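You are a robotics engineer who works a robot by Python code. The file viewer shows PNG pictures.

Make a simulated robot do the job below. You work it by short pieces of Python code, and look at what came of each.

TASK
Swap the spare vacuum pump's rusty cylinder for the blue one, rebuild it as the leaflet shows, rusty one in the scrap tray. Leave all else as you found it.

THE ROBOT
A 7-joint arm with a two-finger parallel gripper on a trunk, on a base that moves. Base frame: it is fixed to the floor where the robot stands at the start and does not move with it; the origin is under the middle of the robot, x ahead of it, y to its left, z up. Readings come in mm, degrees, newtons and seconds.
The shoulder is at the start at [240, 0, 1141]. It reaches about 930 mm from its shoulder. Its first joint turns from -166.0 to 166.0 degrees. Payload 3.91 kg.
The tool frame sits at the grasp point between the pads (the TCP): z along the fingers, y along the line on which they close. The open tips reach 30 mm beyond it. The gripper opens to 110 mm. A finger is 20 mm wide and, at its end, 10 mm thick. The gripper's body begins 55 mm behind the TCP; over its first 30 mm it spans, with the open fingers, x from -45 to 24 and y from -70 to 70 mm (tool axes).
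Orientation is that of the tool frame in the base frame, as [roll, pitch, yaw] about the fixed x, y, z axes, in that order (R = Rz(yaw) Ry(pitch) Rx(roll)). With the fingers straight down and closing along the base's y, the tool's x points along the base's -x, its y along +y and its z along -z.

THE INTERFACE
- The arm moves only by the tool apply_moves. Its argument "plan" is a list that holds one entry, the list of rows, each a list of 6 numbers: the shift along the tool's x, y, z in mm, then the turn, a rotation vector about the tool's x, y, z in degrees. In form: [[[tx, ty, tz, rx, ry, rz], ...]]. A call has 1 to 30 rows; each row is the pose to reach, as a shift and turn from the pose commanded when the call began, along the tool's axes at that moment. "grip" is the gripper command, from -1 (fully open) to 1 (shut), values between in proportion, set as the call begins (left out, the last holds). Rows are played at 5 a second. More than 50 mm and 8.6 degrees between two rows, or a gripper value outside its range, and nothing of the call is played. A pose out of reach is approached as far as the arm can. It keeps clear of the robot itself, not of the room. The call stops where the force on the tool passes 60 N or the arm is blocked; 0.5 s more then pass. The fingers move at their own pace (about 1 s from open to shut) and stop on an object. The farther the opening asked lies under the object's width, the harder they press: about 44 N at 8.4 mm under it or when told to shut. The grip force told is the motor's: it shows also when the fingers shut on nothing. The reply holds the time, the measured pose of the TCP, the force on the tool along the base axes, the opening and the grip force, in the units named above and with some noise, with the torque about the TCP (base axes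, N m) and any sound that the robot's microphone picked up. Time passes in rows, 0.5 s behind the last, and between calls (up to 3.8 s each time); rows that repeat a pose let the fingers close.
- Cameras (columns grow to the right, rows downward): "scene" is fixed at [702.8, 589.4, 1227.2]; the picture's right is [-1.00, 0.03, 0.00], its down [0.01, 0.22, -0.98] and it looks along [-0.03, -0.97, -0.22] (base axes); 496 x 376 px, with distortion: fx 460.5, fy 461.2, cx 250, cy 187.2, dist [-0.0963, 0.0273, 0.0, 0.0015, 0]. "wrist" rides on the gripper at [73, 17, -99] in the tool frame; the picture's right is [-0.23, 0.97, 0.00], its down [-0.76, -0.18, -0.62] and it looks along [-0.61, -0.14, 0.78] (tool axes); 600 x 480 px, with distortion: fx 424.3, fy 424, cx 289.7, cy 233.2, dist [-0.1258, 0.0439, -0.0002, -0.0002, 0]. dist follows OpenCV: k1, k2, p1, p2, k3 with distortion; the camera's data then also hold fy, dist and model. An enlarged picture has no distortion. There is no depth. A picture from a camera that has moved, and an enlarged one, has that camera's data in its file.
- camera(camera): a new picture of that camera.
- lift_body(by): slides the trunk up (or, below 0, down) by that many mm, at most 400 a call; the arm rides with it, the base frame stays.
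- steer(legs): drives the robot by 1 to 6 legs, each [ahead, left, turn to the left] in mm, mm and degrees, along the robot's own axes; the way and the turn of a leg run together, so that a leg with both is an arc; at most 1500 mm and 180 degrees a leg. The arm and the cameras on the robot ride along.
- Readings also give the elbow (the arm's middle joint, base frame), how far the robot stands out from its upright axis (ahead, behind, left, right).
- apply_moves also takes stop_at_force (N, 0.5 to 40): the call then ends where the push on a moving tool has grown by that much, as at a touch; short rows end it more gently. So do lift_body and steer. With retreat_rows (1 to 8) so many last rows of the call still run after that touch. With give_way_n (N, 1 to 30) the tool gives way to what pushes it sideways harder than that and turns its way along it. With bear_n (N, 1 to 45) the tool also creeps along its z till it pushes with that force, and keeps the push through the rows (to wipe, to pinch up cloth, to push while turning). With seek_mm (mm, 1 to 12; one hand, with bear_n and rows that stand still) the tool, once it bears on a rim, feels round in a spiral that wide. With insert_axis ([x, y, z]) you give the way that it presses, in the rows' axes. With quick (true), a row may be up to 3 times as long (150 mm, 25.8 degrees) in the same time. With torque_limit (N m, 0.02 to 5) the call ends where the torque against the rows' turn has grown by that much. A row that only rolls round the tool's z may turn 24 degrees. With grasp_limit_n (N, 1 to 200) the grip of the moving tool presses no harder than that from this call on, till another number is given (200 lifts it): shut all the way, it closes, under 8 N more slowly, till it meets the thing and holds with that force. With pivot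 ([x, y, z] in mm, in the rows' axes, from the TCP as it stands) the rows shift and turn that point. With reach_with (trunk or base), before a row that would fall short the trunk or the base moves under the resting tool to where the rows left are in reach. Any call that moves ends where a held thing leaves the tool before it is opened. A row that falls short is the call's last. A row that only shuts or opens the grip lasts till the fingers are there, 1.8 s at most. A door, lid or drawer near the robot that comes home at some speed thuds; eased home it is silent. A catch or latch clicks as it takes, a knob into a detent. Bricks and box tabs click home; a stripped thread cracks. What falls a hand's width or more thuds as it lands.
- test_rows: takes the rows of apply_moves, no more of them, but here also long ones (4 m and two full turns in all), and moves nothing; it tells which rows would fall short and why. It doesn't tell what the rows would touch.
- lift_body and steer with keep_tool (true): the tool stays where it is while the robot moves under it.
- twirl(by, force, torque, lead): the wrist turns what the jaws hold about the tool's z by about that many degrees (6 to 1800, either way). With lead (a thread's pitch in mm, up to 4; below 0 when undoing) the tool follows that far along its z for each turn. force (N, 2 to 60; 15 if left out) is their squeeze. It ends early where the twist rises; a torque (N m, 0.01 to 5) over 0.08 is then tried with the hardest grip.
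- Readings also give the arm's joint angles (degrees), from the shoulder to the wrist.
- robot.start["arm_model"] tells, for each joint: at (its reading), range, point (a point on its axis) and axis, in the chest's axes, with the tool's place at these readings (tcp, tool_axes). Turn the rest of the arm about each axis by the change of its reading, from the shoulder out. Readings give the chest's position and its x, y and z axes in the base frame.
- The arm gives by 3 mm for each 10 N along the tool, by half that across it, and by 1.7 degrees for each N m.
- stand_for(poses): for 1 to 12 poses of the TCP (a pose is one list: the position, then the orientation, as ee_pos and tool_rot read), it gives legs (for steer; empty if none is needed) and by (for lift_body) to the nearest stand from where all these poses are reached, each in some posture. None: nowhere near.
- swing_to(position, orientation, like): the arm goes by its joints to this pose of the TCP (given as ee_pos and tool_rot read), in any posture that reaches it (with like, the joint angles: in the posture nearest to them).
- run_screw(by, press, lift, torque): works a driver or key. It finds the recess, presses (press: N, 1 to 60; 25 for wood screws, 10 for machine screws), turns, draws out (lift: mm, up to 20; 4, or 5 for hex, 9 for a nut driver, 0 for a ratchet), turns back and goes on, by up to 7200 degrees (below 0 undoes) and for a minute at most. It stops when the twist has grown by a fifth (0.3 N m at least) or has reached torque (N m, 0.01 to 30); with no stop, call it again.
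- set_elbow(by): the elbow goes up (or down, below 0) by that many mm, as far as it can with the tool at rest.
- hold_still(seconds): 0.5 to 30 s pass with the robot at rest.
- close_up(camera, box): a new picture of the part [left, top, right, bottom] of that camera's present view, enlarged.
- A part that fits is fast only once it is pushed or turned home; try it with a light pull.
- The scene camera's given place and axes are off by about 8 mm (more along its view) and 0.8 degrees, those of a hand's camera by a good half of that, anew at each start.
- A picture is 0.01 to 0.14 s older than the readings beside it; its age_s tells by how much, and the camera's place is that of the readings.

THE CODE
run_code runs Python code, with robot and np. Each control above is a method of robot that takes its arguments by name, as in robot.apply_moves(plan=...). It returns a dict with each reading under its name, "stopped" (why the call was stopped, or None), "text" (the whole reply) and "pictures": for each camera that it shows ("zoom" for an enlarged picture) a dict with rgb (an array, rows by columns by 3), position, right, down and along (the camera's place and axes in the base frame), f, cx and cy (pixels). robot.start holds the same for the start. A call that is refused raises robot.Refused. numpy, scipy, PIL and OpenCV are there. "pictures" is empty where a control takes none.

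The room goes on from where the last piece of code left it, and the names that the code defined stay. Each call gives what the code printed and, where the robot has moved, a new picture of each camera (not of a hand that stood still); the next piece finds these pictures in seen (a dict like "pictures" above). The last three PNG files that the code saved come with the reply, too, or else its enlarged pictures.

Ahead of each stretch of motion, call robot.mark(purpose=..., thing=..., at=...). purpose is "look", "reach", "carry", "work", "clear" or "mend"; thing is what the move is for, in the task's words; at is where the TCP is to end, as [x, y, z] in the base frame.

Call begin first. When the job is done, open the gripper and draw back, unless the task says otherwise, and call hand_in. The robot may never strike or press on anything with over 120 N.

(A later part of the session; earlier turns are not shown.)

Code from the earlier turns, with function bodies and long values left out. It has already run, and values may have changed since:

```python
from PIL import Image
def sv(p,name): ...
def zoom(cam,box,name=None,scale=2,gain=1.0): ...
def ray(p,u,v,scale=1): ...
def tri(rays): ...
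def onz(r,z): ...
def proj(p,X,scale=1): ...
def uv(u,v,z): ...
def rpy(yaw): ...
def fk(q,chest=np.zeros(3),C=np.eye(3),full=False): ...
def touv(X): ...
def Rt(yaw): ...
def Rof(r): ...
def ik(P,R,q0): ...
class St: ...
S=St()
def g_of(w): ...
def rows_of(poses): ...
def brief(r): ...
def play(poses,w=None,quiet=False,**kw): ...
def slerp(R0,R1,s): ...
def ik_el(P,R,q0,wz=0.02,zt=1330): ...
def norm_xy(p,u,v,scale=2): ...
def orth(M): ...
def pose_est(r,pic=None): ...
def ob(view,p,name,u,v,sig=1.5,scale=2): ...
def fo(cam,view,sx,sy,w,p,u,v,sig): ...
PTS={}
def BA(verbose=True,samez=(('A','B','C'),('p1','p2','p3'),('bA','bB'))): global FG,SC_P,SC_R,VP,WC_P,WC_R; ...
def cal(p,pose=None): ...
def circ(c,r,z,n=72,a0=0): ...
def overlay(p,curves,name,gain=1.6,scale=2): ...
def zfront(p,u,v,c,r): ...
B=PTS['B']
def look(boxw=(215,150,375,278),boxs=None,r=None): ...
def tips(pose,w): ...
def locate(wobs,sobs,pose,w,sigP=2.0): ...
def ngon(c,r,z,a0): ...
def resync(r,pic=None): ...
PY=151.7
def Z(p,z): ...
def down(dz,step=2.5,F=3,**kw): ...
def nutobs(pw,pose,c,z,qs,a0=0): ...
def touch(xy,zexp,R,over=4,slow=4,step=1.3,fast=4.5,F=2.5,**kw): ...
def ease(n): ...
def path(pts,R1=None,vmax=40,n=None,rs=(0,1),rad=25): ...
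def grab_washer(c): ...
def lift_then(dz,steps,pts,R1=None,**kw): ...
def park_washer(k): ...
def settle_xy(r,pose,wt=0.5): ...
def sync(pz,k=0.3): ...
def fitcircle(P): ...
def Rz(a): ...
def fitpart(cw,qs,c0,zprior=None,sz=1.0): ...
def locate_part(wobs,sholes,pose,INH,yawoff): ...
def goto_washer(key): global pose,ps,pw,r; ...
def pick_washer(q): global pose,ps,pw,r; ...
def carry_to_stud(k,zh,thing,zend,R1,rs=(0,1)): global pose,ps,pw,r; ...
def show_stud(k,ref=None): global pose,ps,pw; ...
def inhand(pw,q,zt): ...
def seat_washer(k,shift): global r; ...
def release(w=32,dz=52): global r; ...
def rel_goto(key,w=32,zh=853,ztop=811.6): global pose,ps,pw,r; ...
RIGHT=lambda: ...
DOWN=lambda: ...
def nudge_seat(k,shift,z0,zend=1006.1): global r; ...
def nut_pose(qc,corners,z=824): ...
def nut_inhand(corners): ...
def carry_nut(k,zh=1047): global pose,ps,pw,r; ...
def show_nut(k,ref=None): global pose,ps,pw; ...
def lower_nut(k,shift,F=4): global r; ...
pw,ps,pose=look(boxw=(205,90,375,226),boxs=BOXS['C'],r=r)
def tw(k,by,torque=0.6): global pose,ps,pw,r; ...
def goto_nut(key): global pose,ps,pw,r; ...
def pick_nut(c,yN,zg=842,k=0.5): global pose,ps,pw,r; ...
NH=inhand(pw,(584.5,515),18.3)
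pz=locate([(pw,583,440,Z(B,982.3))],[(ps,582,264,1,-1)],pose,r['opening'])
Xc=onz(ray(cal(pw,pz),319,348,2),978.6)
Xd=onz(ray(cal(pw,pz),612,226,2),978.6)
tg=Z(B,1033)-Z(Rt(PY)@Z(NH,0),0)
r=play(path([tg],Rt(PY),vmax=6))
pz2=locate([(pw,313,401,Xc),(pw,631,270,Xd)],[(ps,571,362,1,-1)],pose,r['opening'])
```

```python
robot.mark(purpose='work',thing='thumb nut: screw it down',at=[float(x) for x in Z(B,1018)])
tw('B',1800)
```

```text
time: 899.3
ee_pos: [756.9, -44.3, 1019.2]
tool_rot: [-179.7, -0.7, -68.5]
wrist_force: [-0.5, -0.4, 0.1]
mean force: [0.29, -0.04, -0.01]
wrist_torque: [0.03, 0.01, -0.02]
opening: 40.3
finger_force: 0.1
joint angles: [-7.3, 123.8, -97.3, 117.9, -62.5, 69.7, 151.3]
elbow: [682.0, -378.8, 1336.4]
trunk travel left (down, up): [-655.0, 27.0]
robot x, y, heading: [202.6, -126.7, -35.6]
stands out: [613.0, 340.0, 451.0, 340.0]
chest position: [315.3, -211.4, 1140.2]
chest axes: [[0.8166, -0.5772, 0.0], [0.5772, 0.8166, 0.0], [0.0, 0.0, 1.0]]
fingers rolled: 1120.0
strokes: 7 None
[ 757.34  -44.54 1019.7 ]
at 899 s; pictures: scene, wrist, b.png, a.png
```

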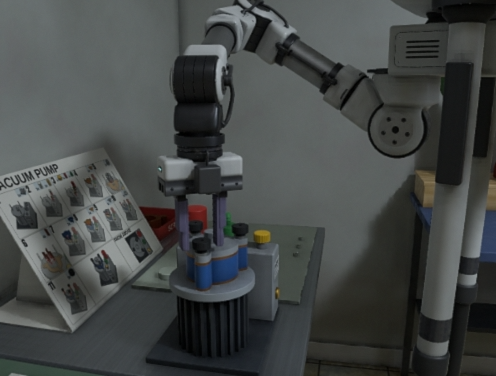

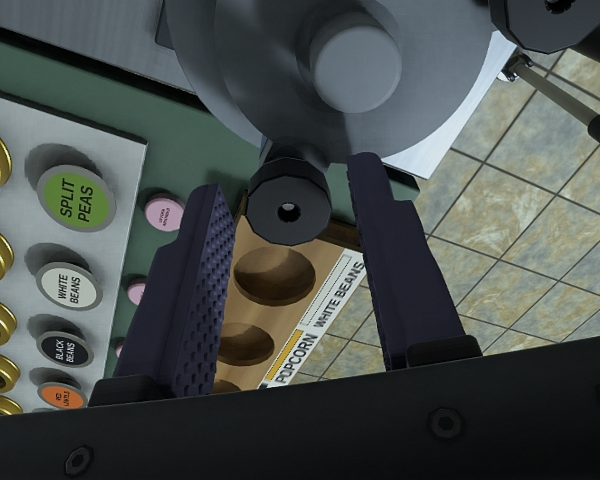

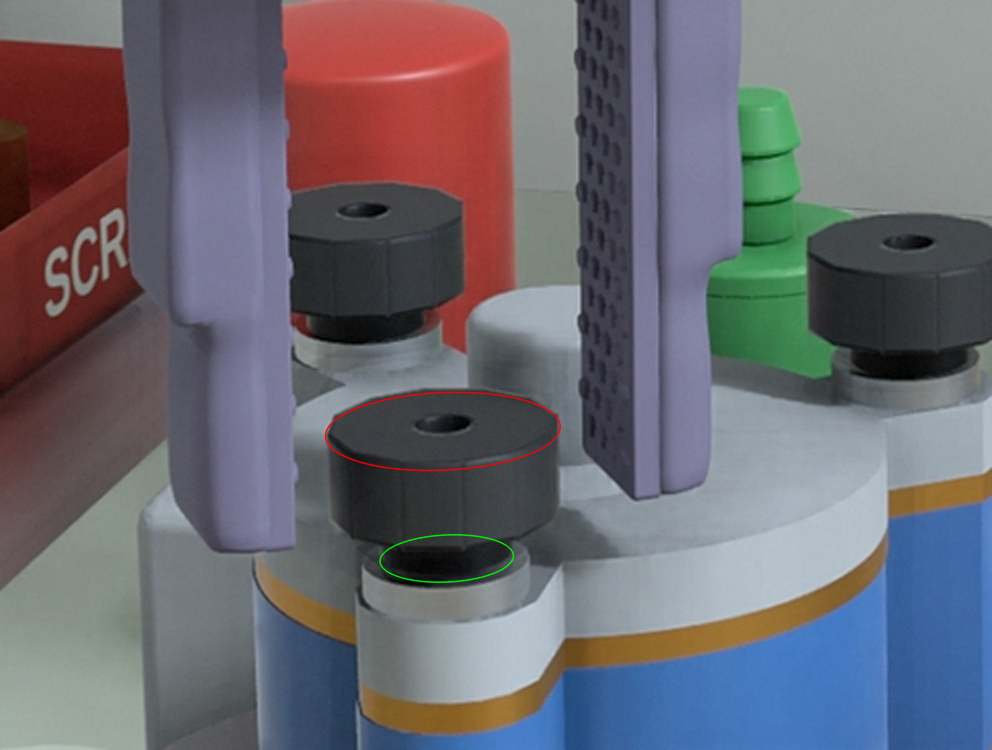

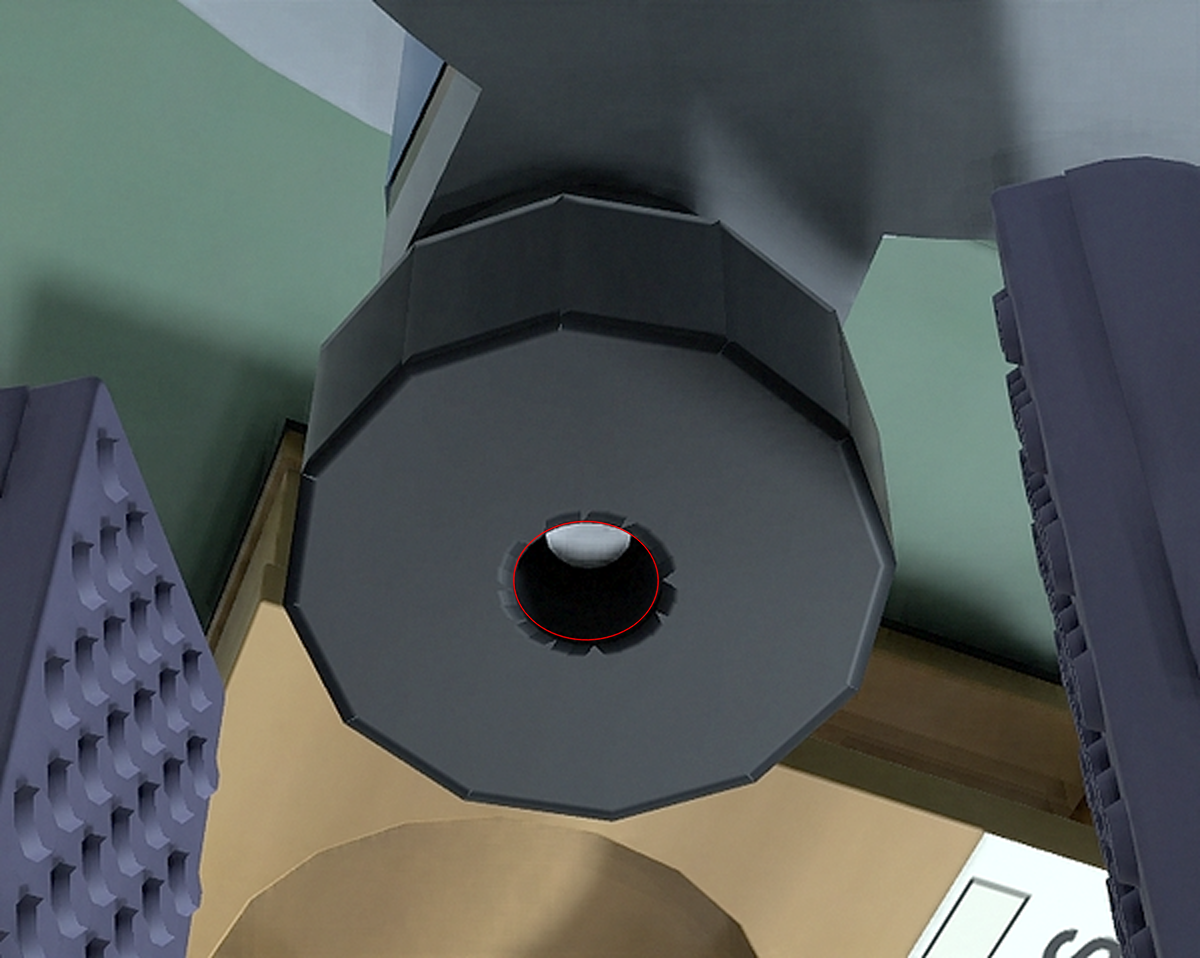

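```python
tw('B',720)
```

```text
time: 944.8
ee_pos: [756.6, -44.5, 1018.3]
tool_rot: [179.4, -0.2, 35.1]
wrist_force: [0.4, -0.3, -0.3]
mean force: [-0.06, -0.12, -0.18]
wrist_torque: [-0.01, 0.01, 0.01]
opening: 39.7
finger_force: 0.1
joint angles: [-6.4, 112.2, -89.9, 118.1, -70.7, 80.1, 52.5]
elbow: [705.4, -398.0, 1276.2]
trunk travel left (down, up): [-655.0, 28.0]
robot x, y, heading: [202.6, -126.7, -35.6]
stands out: [644.0, 340.0, 480.0, 340.0]
chest position: [315.3, -211.4, 1140.2]
chest axes: [[0.8166, -0.5772, 0.0], [0.5772, 0.8166, 0.0], [0.0, 0.0, 1.0]]
fingers rolled: 426.0
strokes: 5
stopped: the twist at the wrist rose to the torque asked for the twist at the wrist rose to the torque asked for
[ 756.79  -43.86 1018.84]
at 945 s; pictures: scene, wrist, b.png, a.png
```

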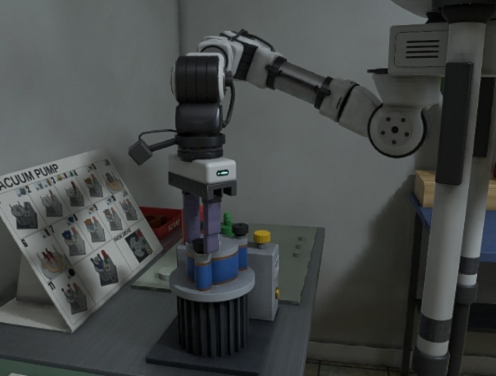

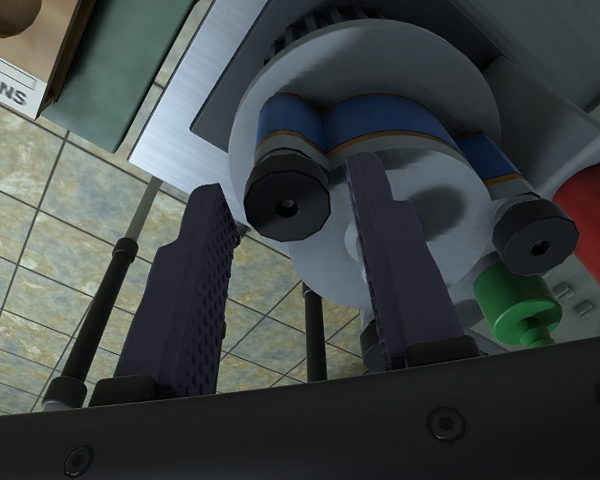

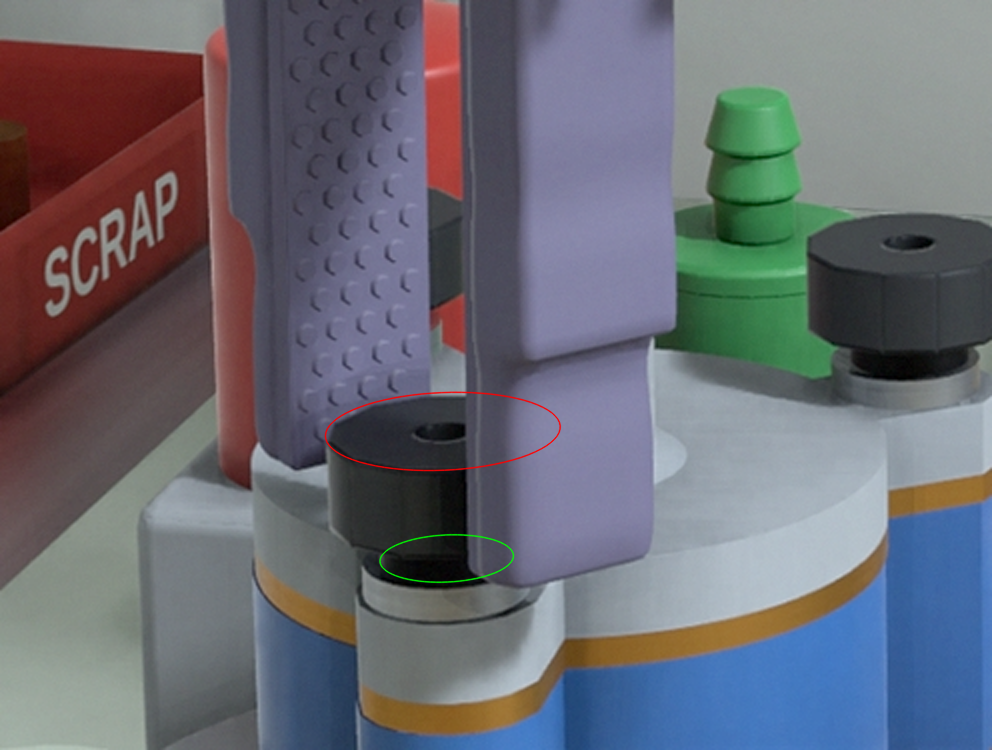

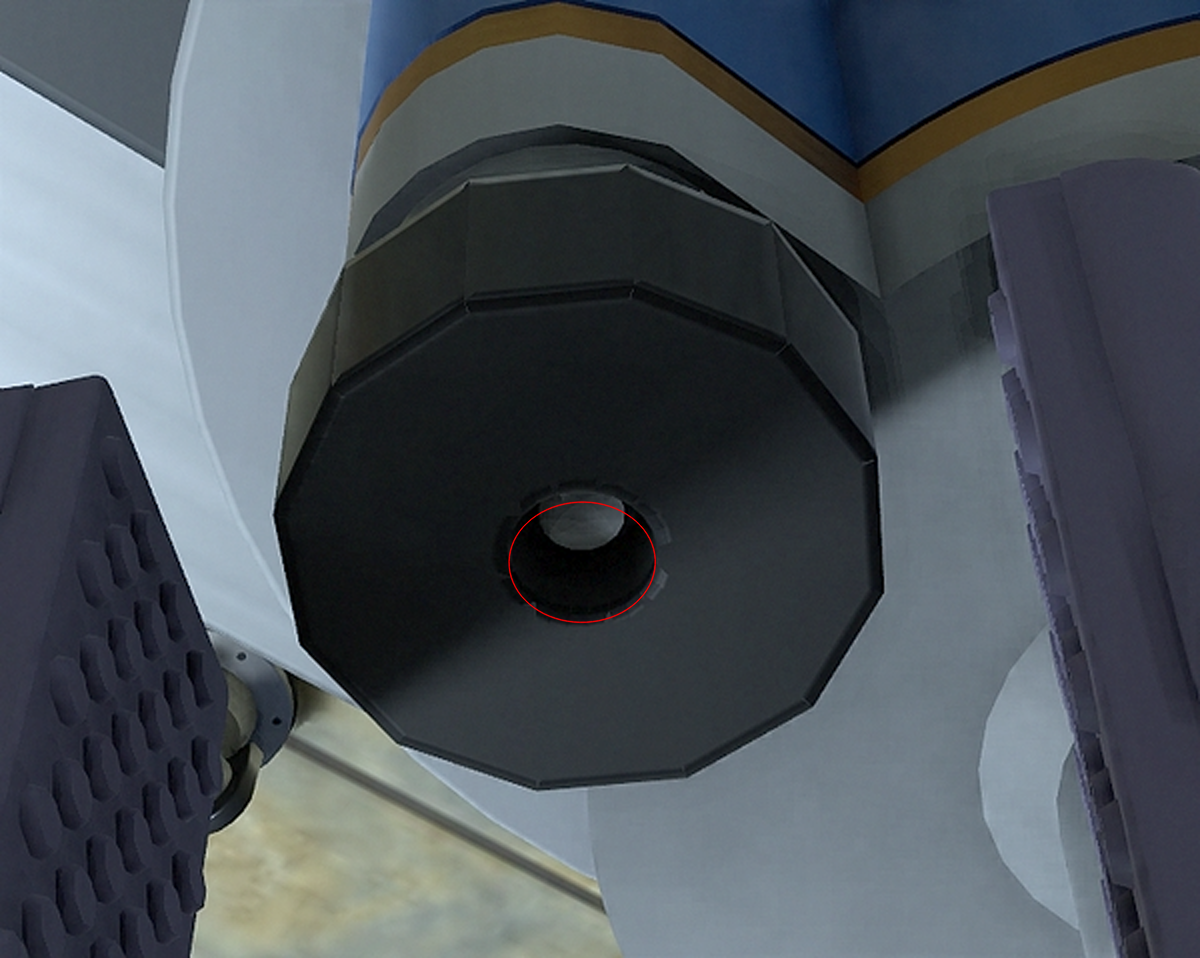

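```python
resync(r,pw)
end=np.array([690,-75,1160.])
robot.mark(purpose='clear',thing='rebuilt vacuum pump',at=[float(x) for x in end])
poses=path([Z(S.P,1090),end],Rt(35.1),vmax=25,rad=30)
t=robot.test_rows(plan=[rows_of(poses)]);print(t['text'])
r=play(poses,w=110)
pw,ps,pose=look(boxw=(150,20,450,260),boxs=(165,200,290,295))
overlay(cal(ps),[circ(PTS[k],14,998.5) for k in 'ABC'],'b.png')
zoom('scene',(110,190,340,365),'c.png',1.3)
overlay(cal(pw,pose),[],'a.png',gain=1.4)
```

```text
every row is in reach
time: 947.3 | ee_pos: [690.2, -74.9, 1160.5] | tool_rot: [179.8, -0.1, 35.1] | wrist_force: [-1.0, 0.1, -0.4] | wrist_torque: [0.0, 0.03, 0.02] | opening: 110.1 | finger_force: 0.1 | joint angles: [0.6, 114.3, -64.9, 120.8, -56.4, 97.1, 57.4] | elbow: [676.3, -432.0, 1304.7] | trunk [-655.0, 28.0]
   >> None ["joints allow a turn about the tool's z of: [120.0, -240.0]"]
   meas-cmd [0.2 0.1 0.5]
at 947 s; pictures: scene, wrist, b.png, c.png, a.png
```

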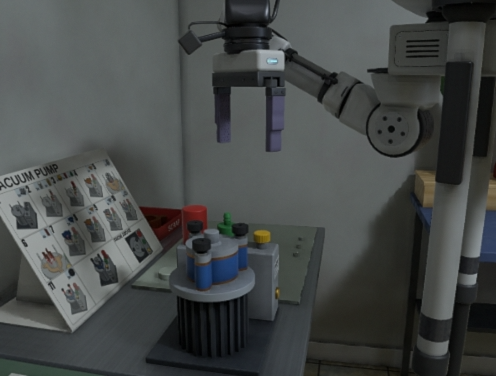

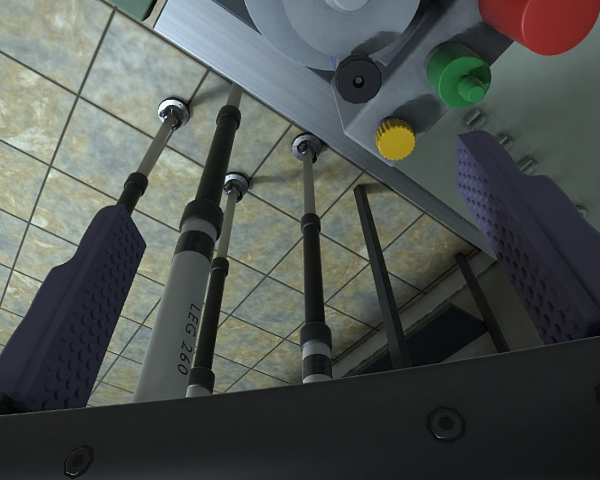

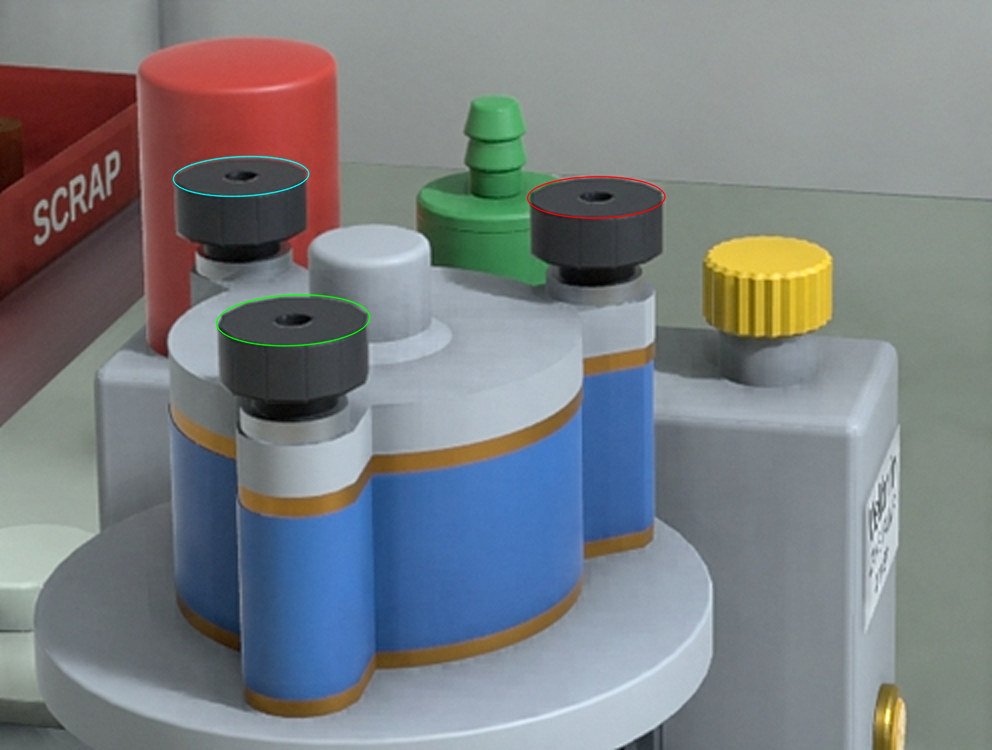

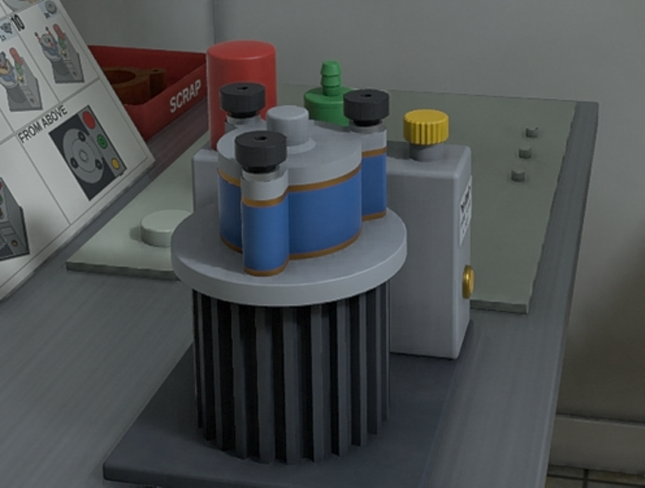

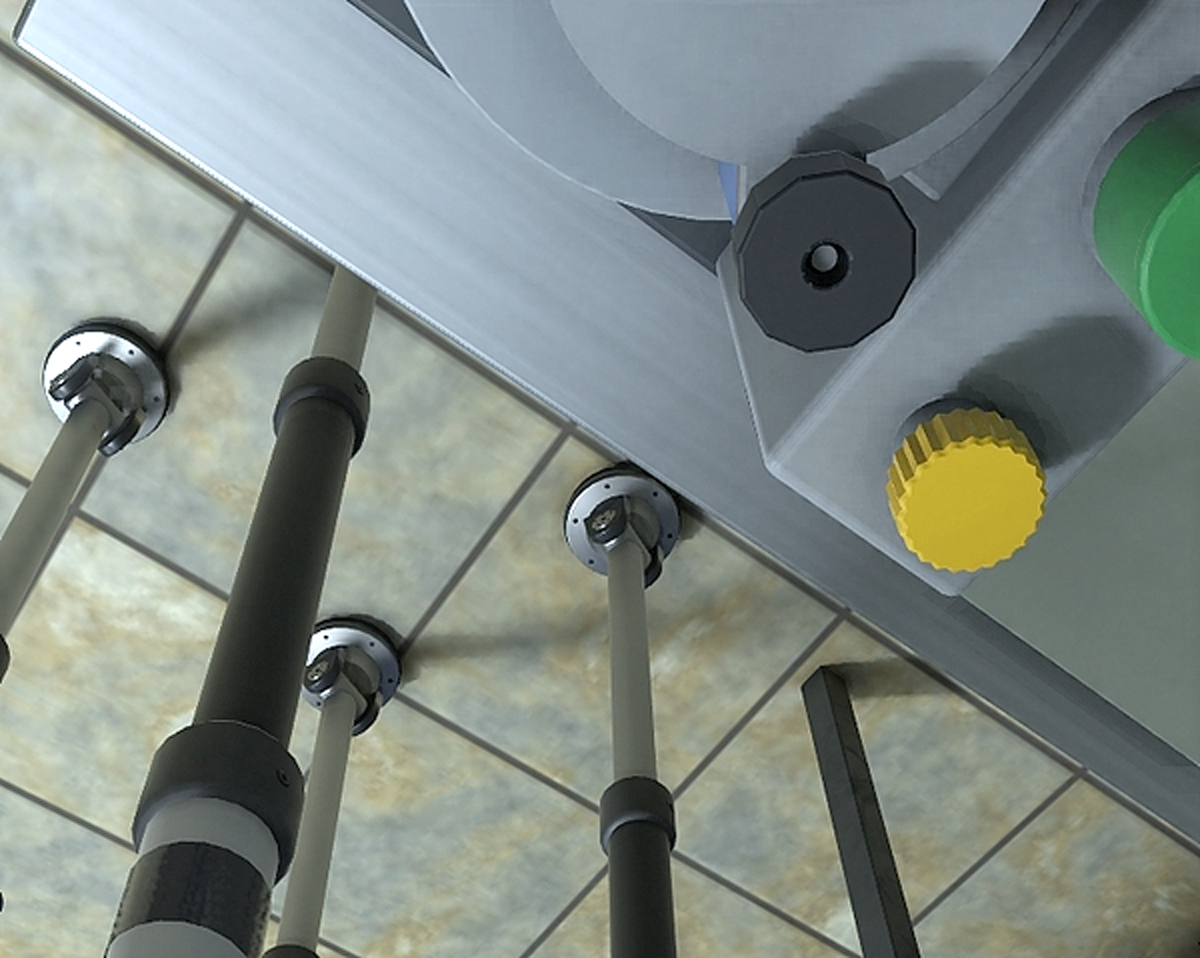

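```python
a=robot.start['pictures']['scene']['rgb'];b=robot.camera(camera='scene')['pictures']['scene']['rgb']
im=np.concatenate([a,b],1).astype(float)*1.5
Image.fromarray(np.clip(im,0,255).astype(np.uint8)).resize((1984,752),Image.LANCZOS).save('a.png')
zoom('scene',(125,190,205,251),'b.png',1.8)
```

```text
at 947 s; pictures: a.png, b.png
```

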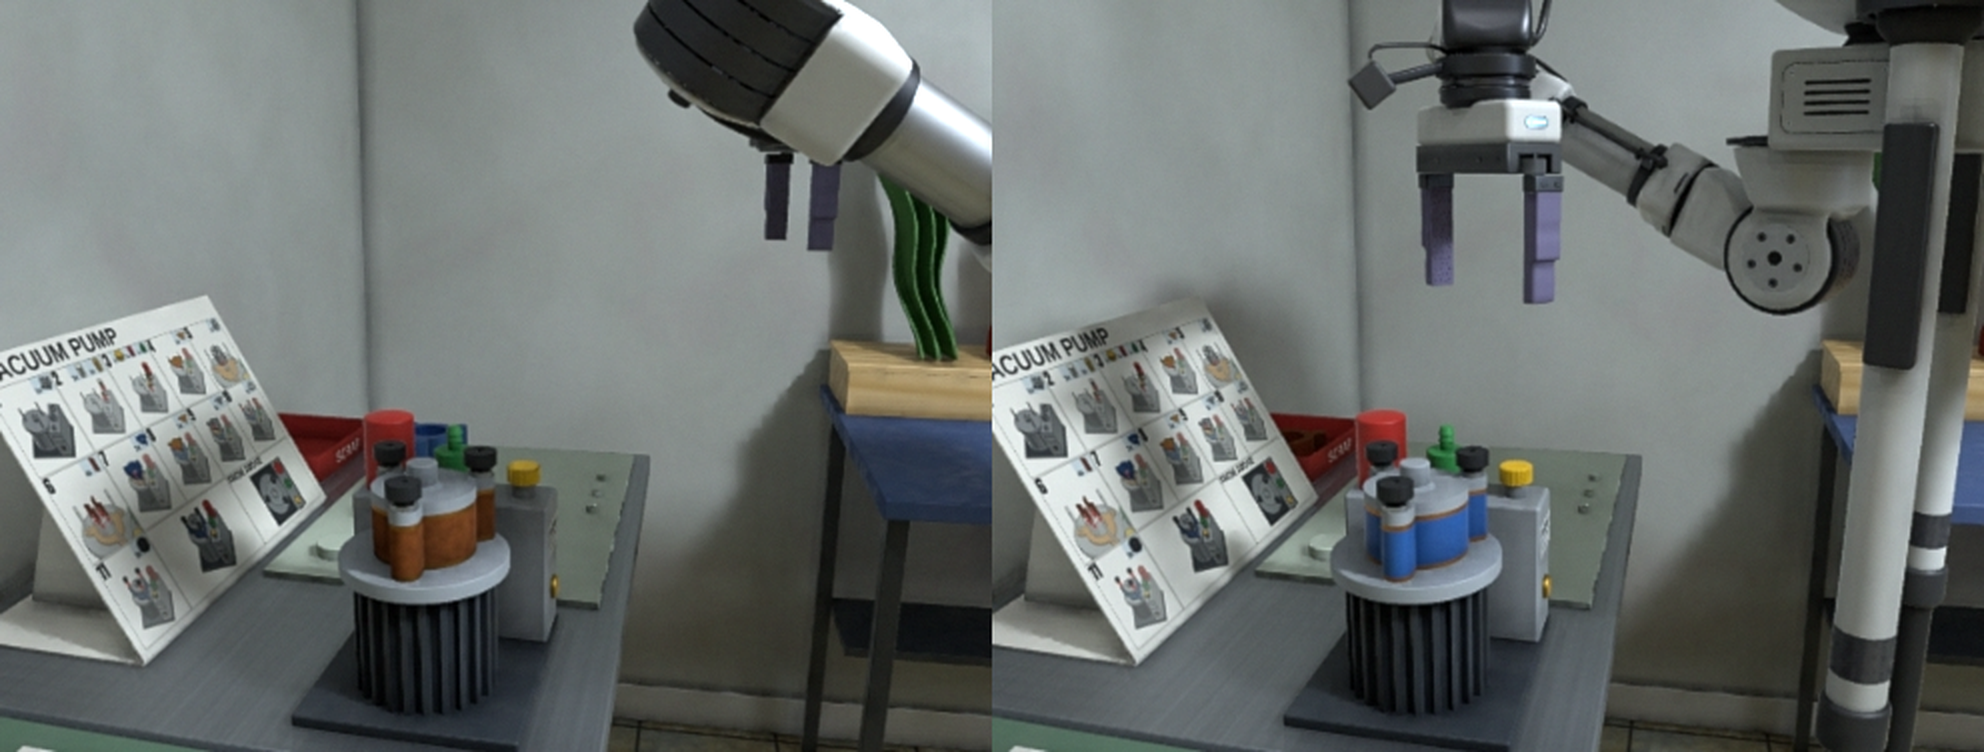

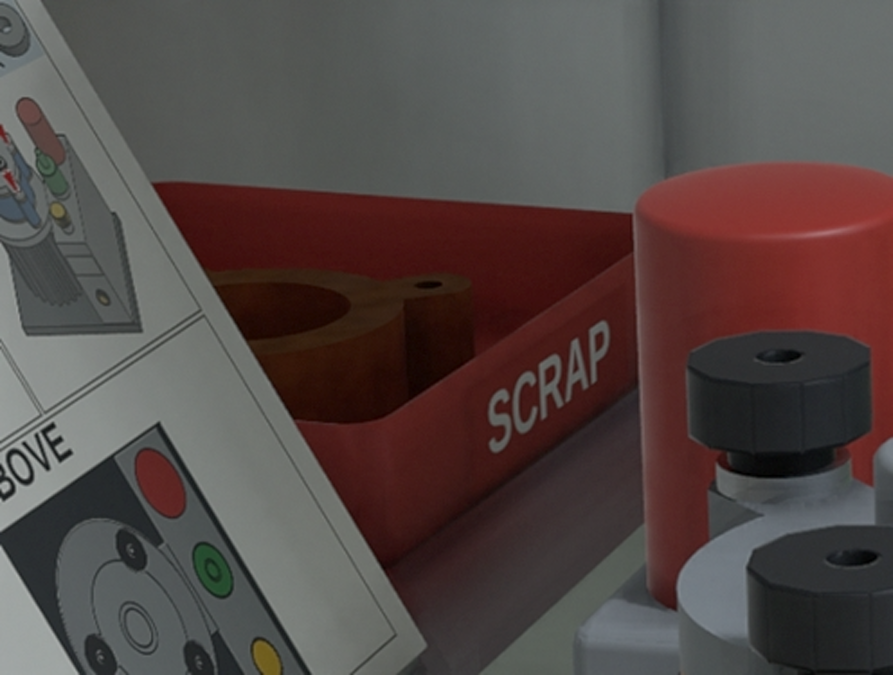

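Request:
hand_in()

```text
Handed in.
```

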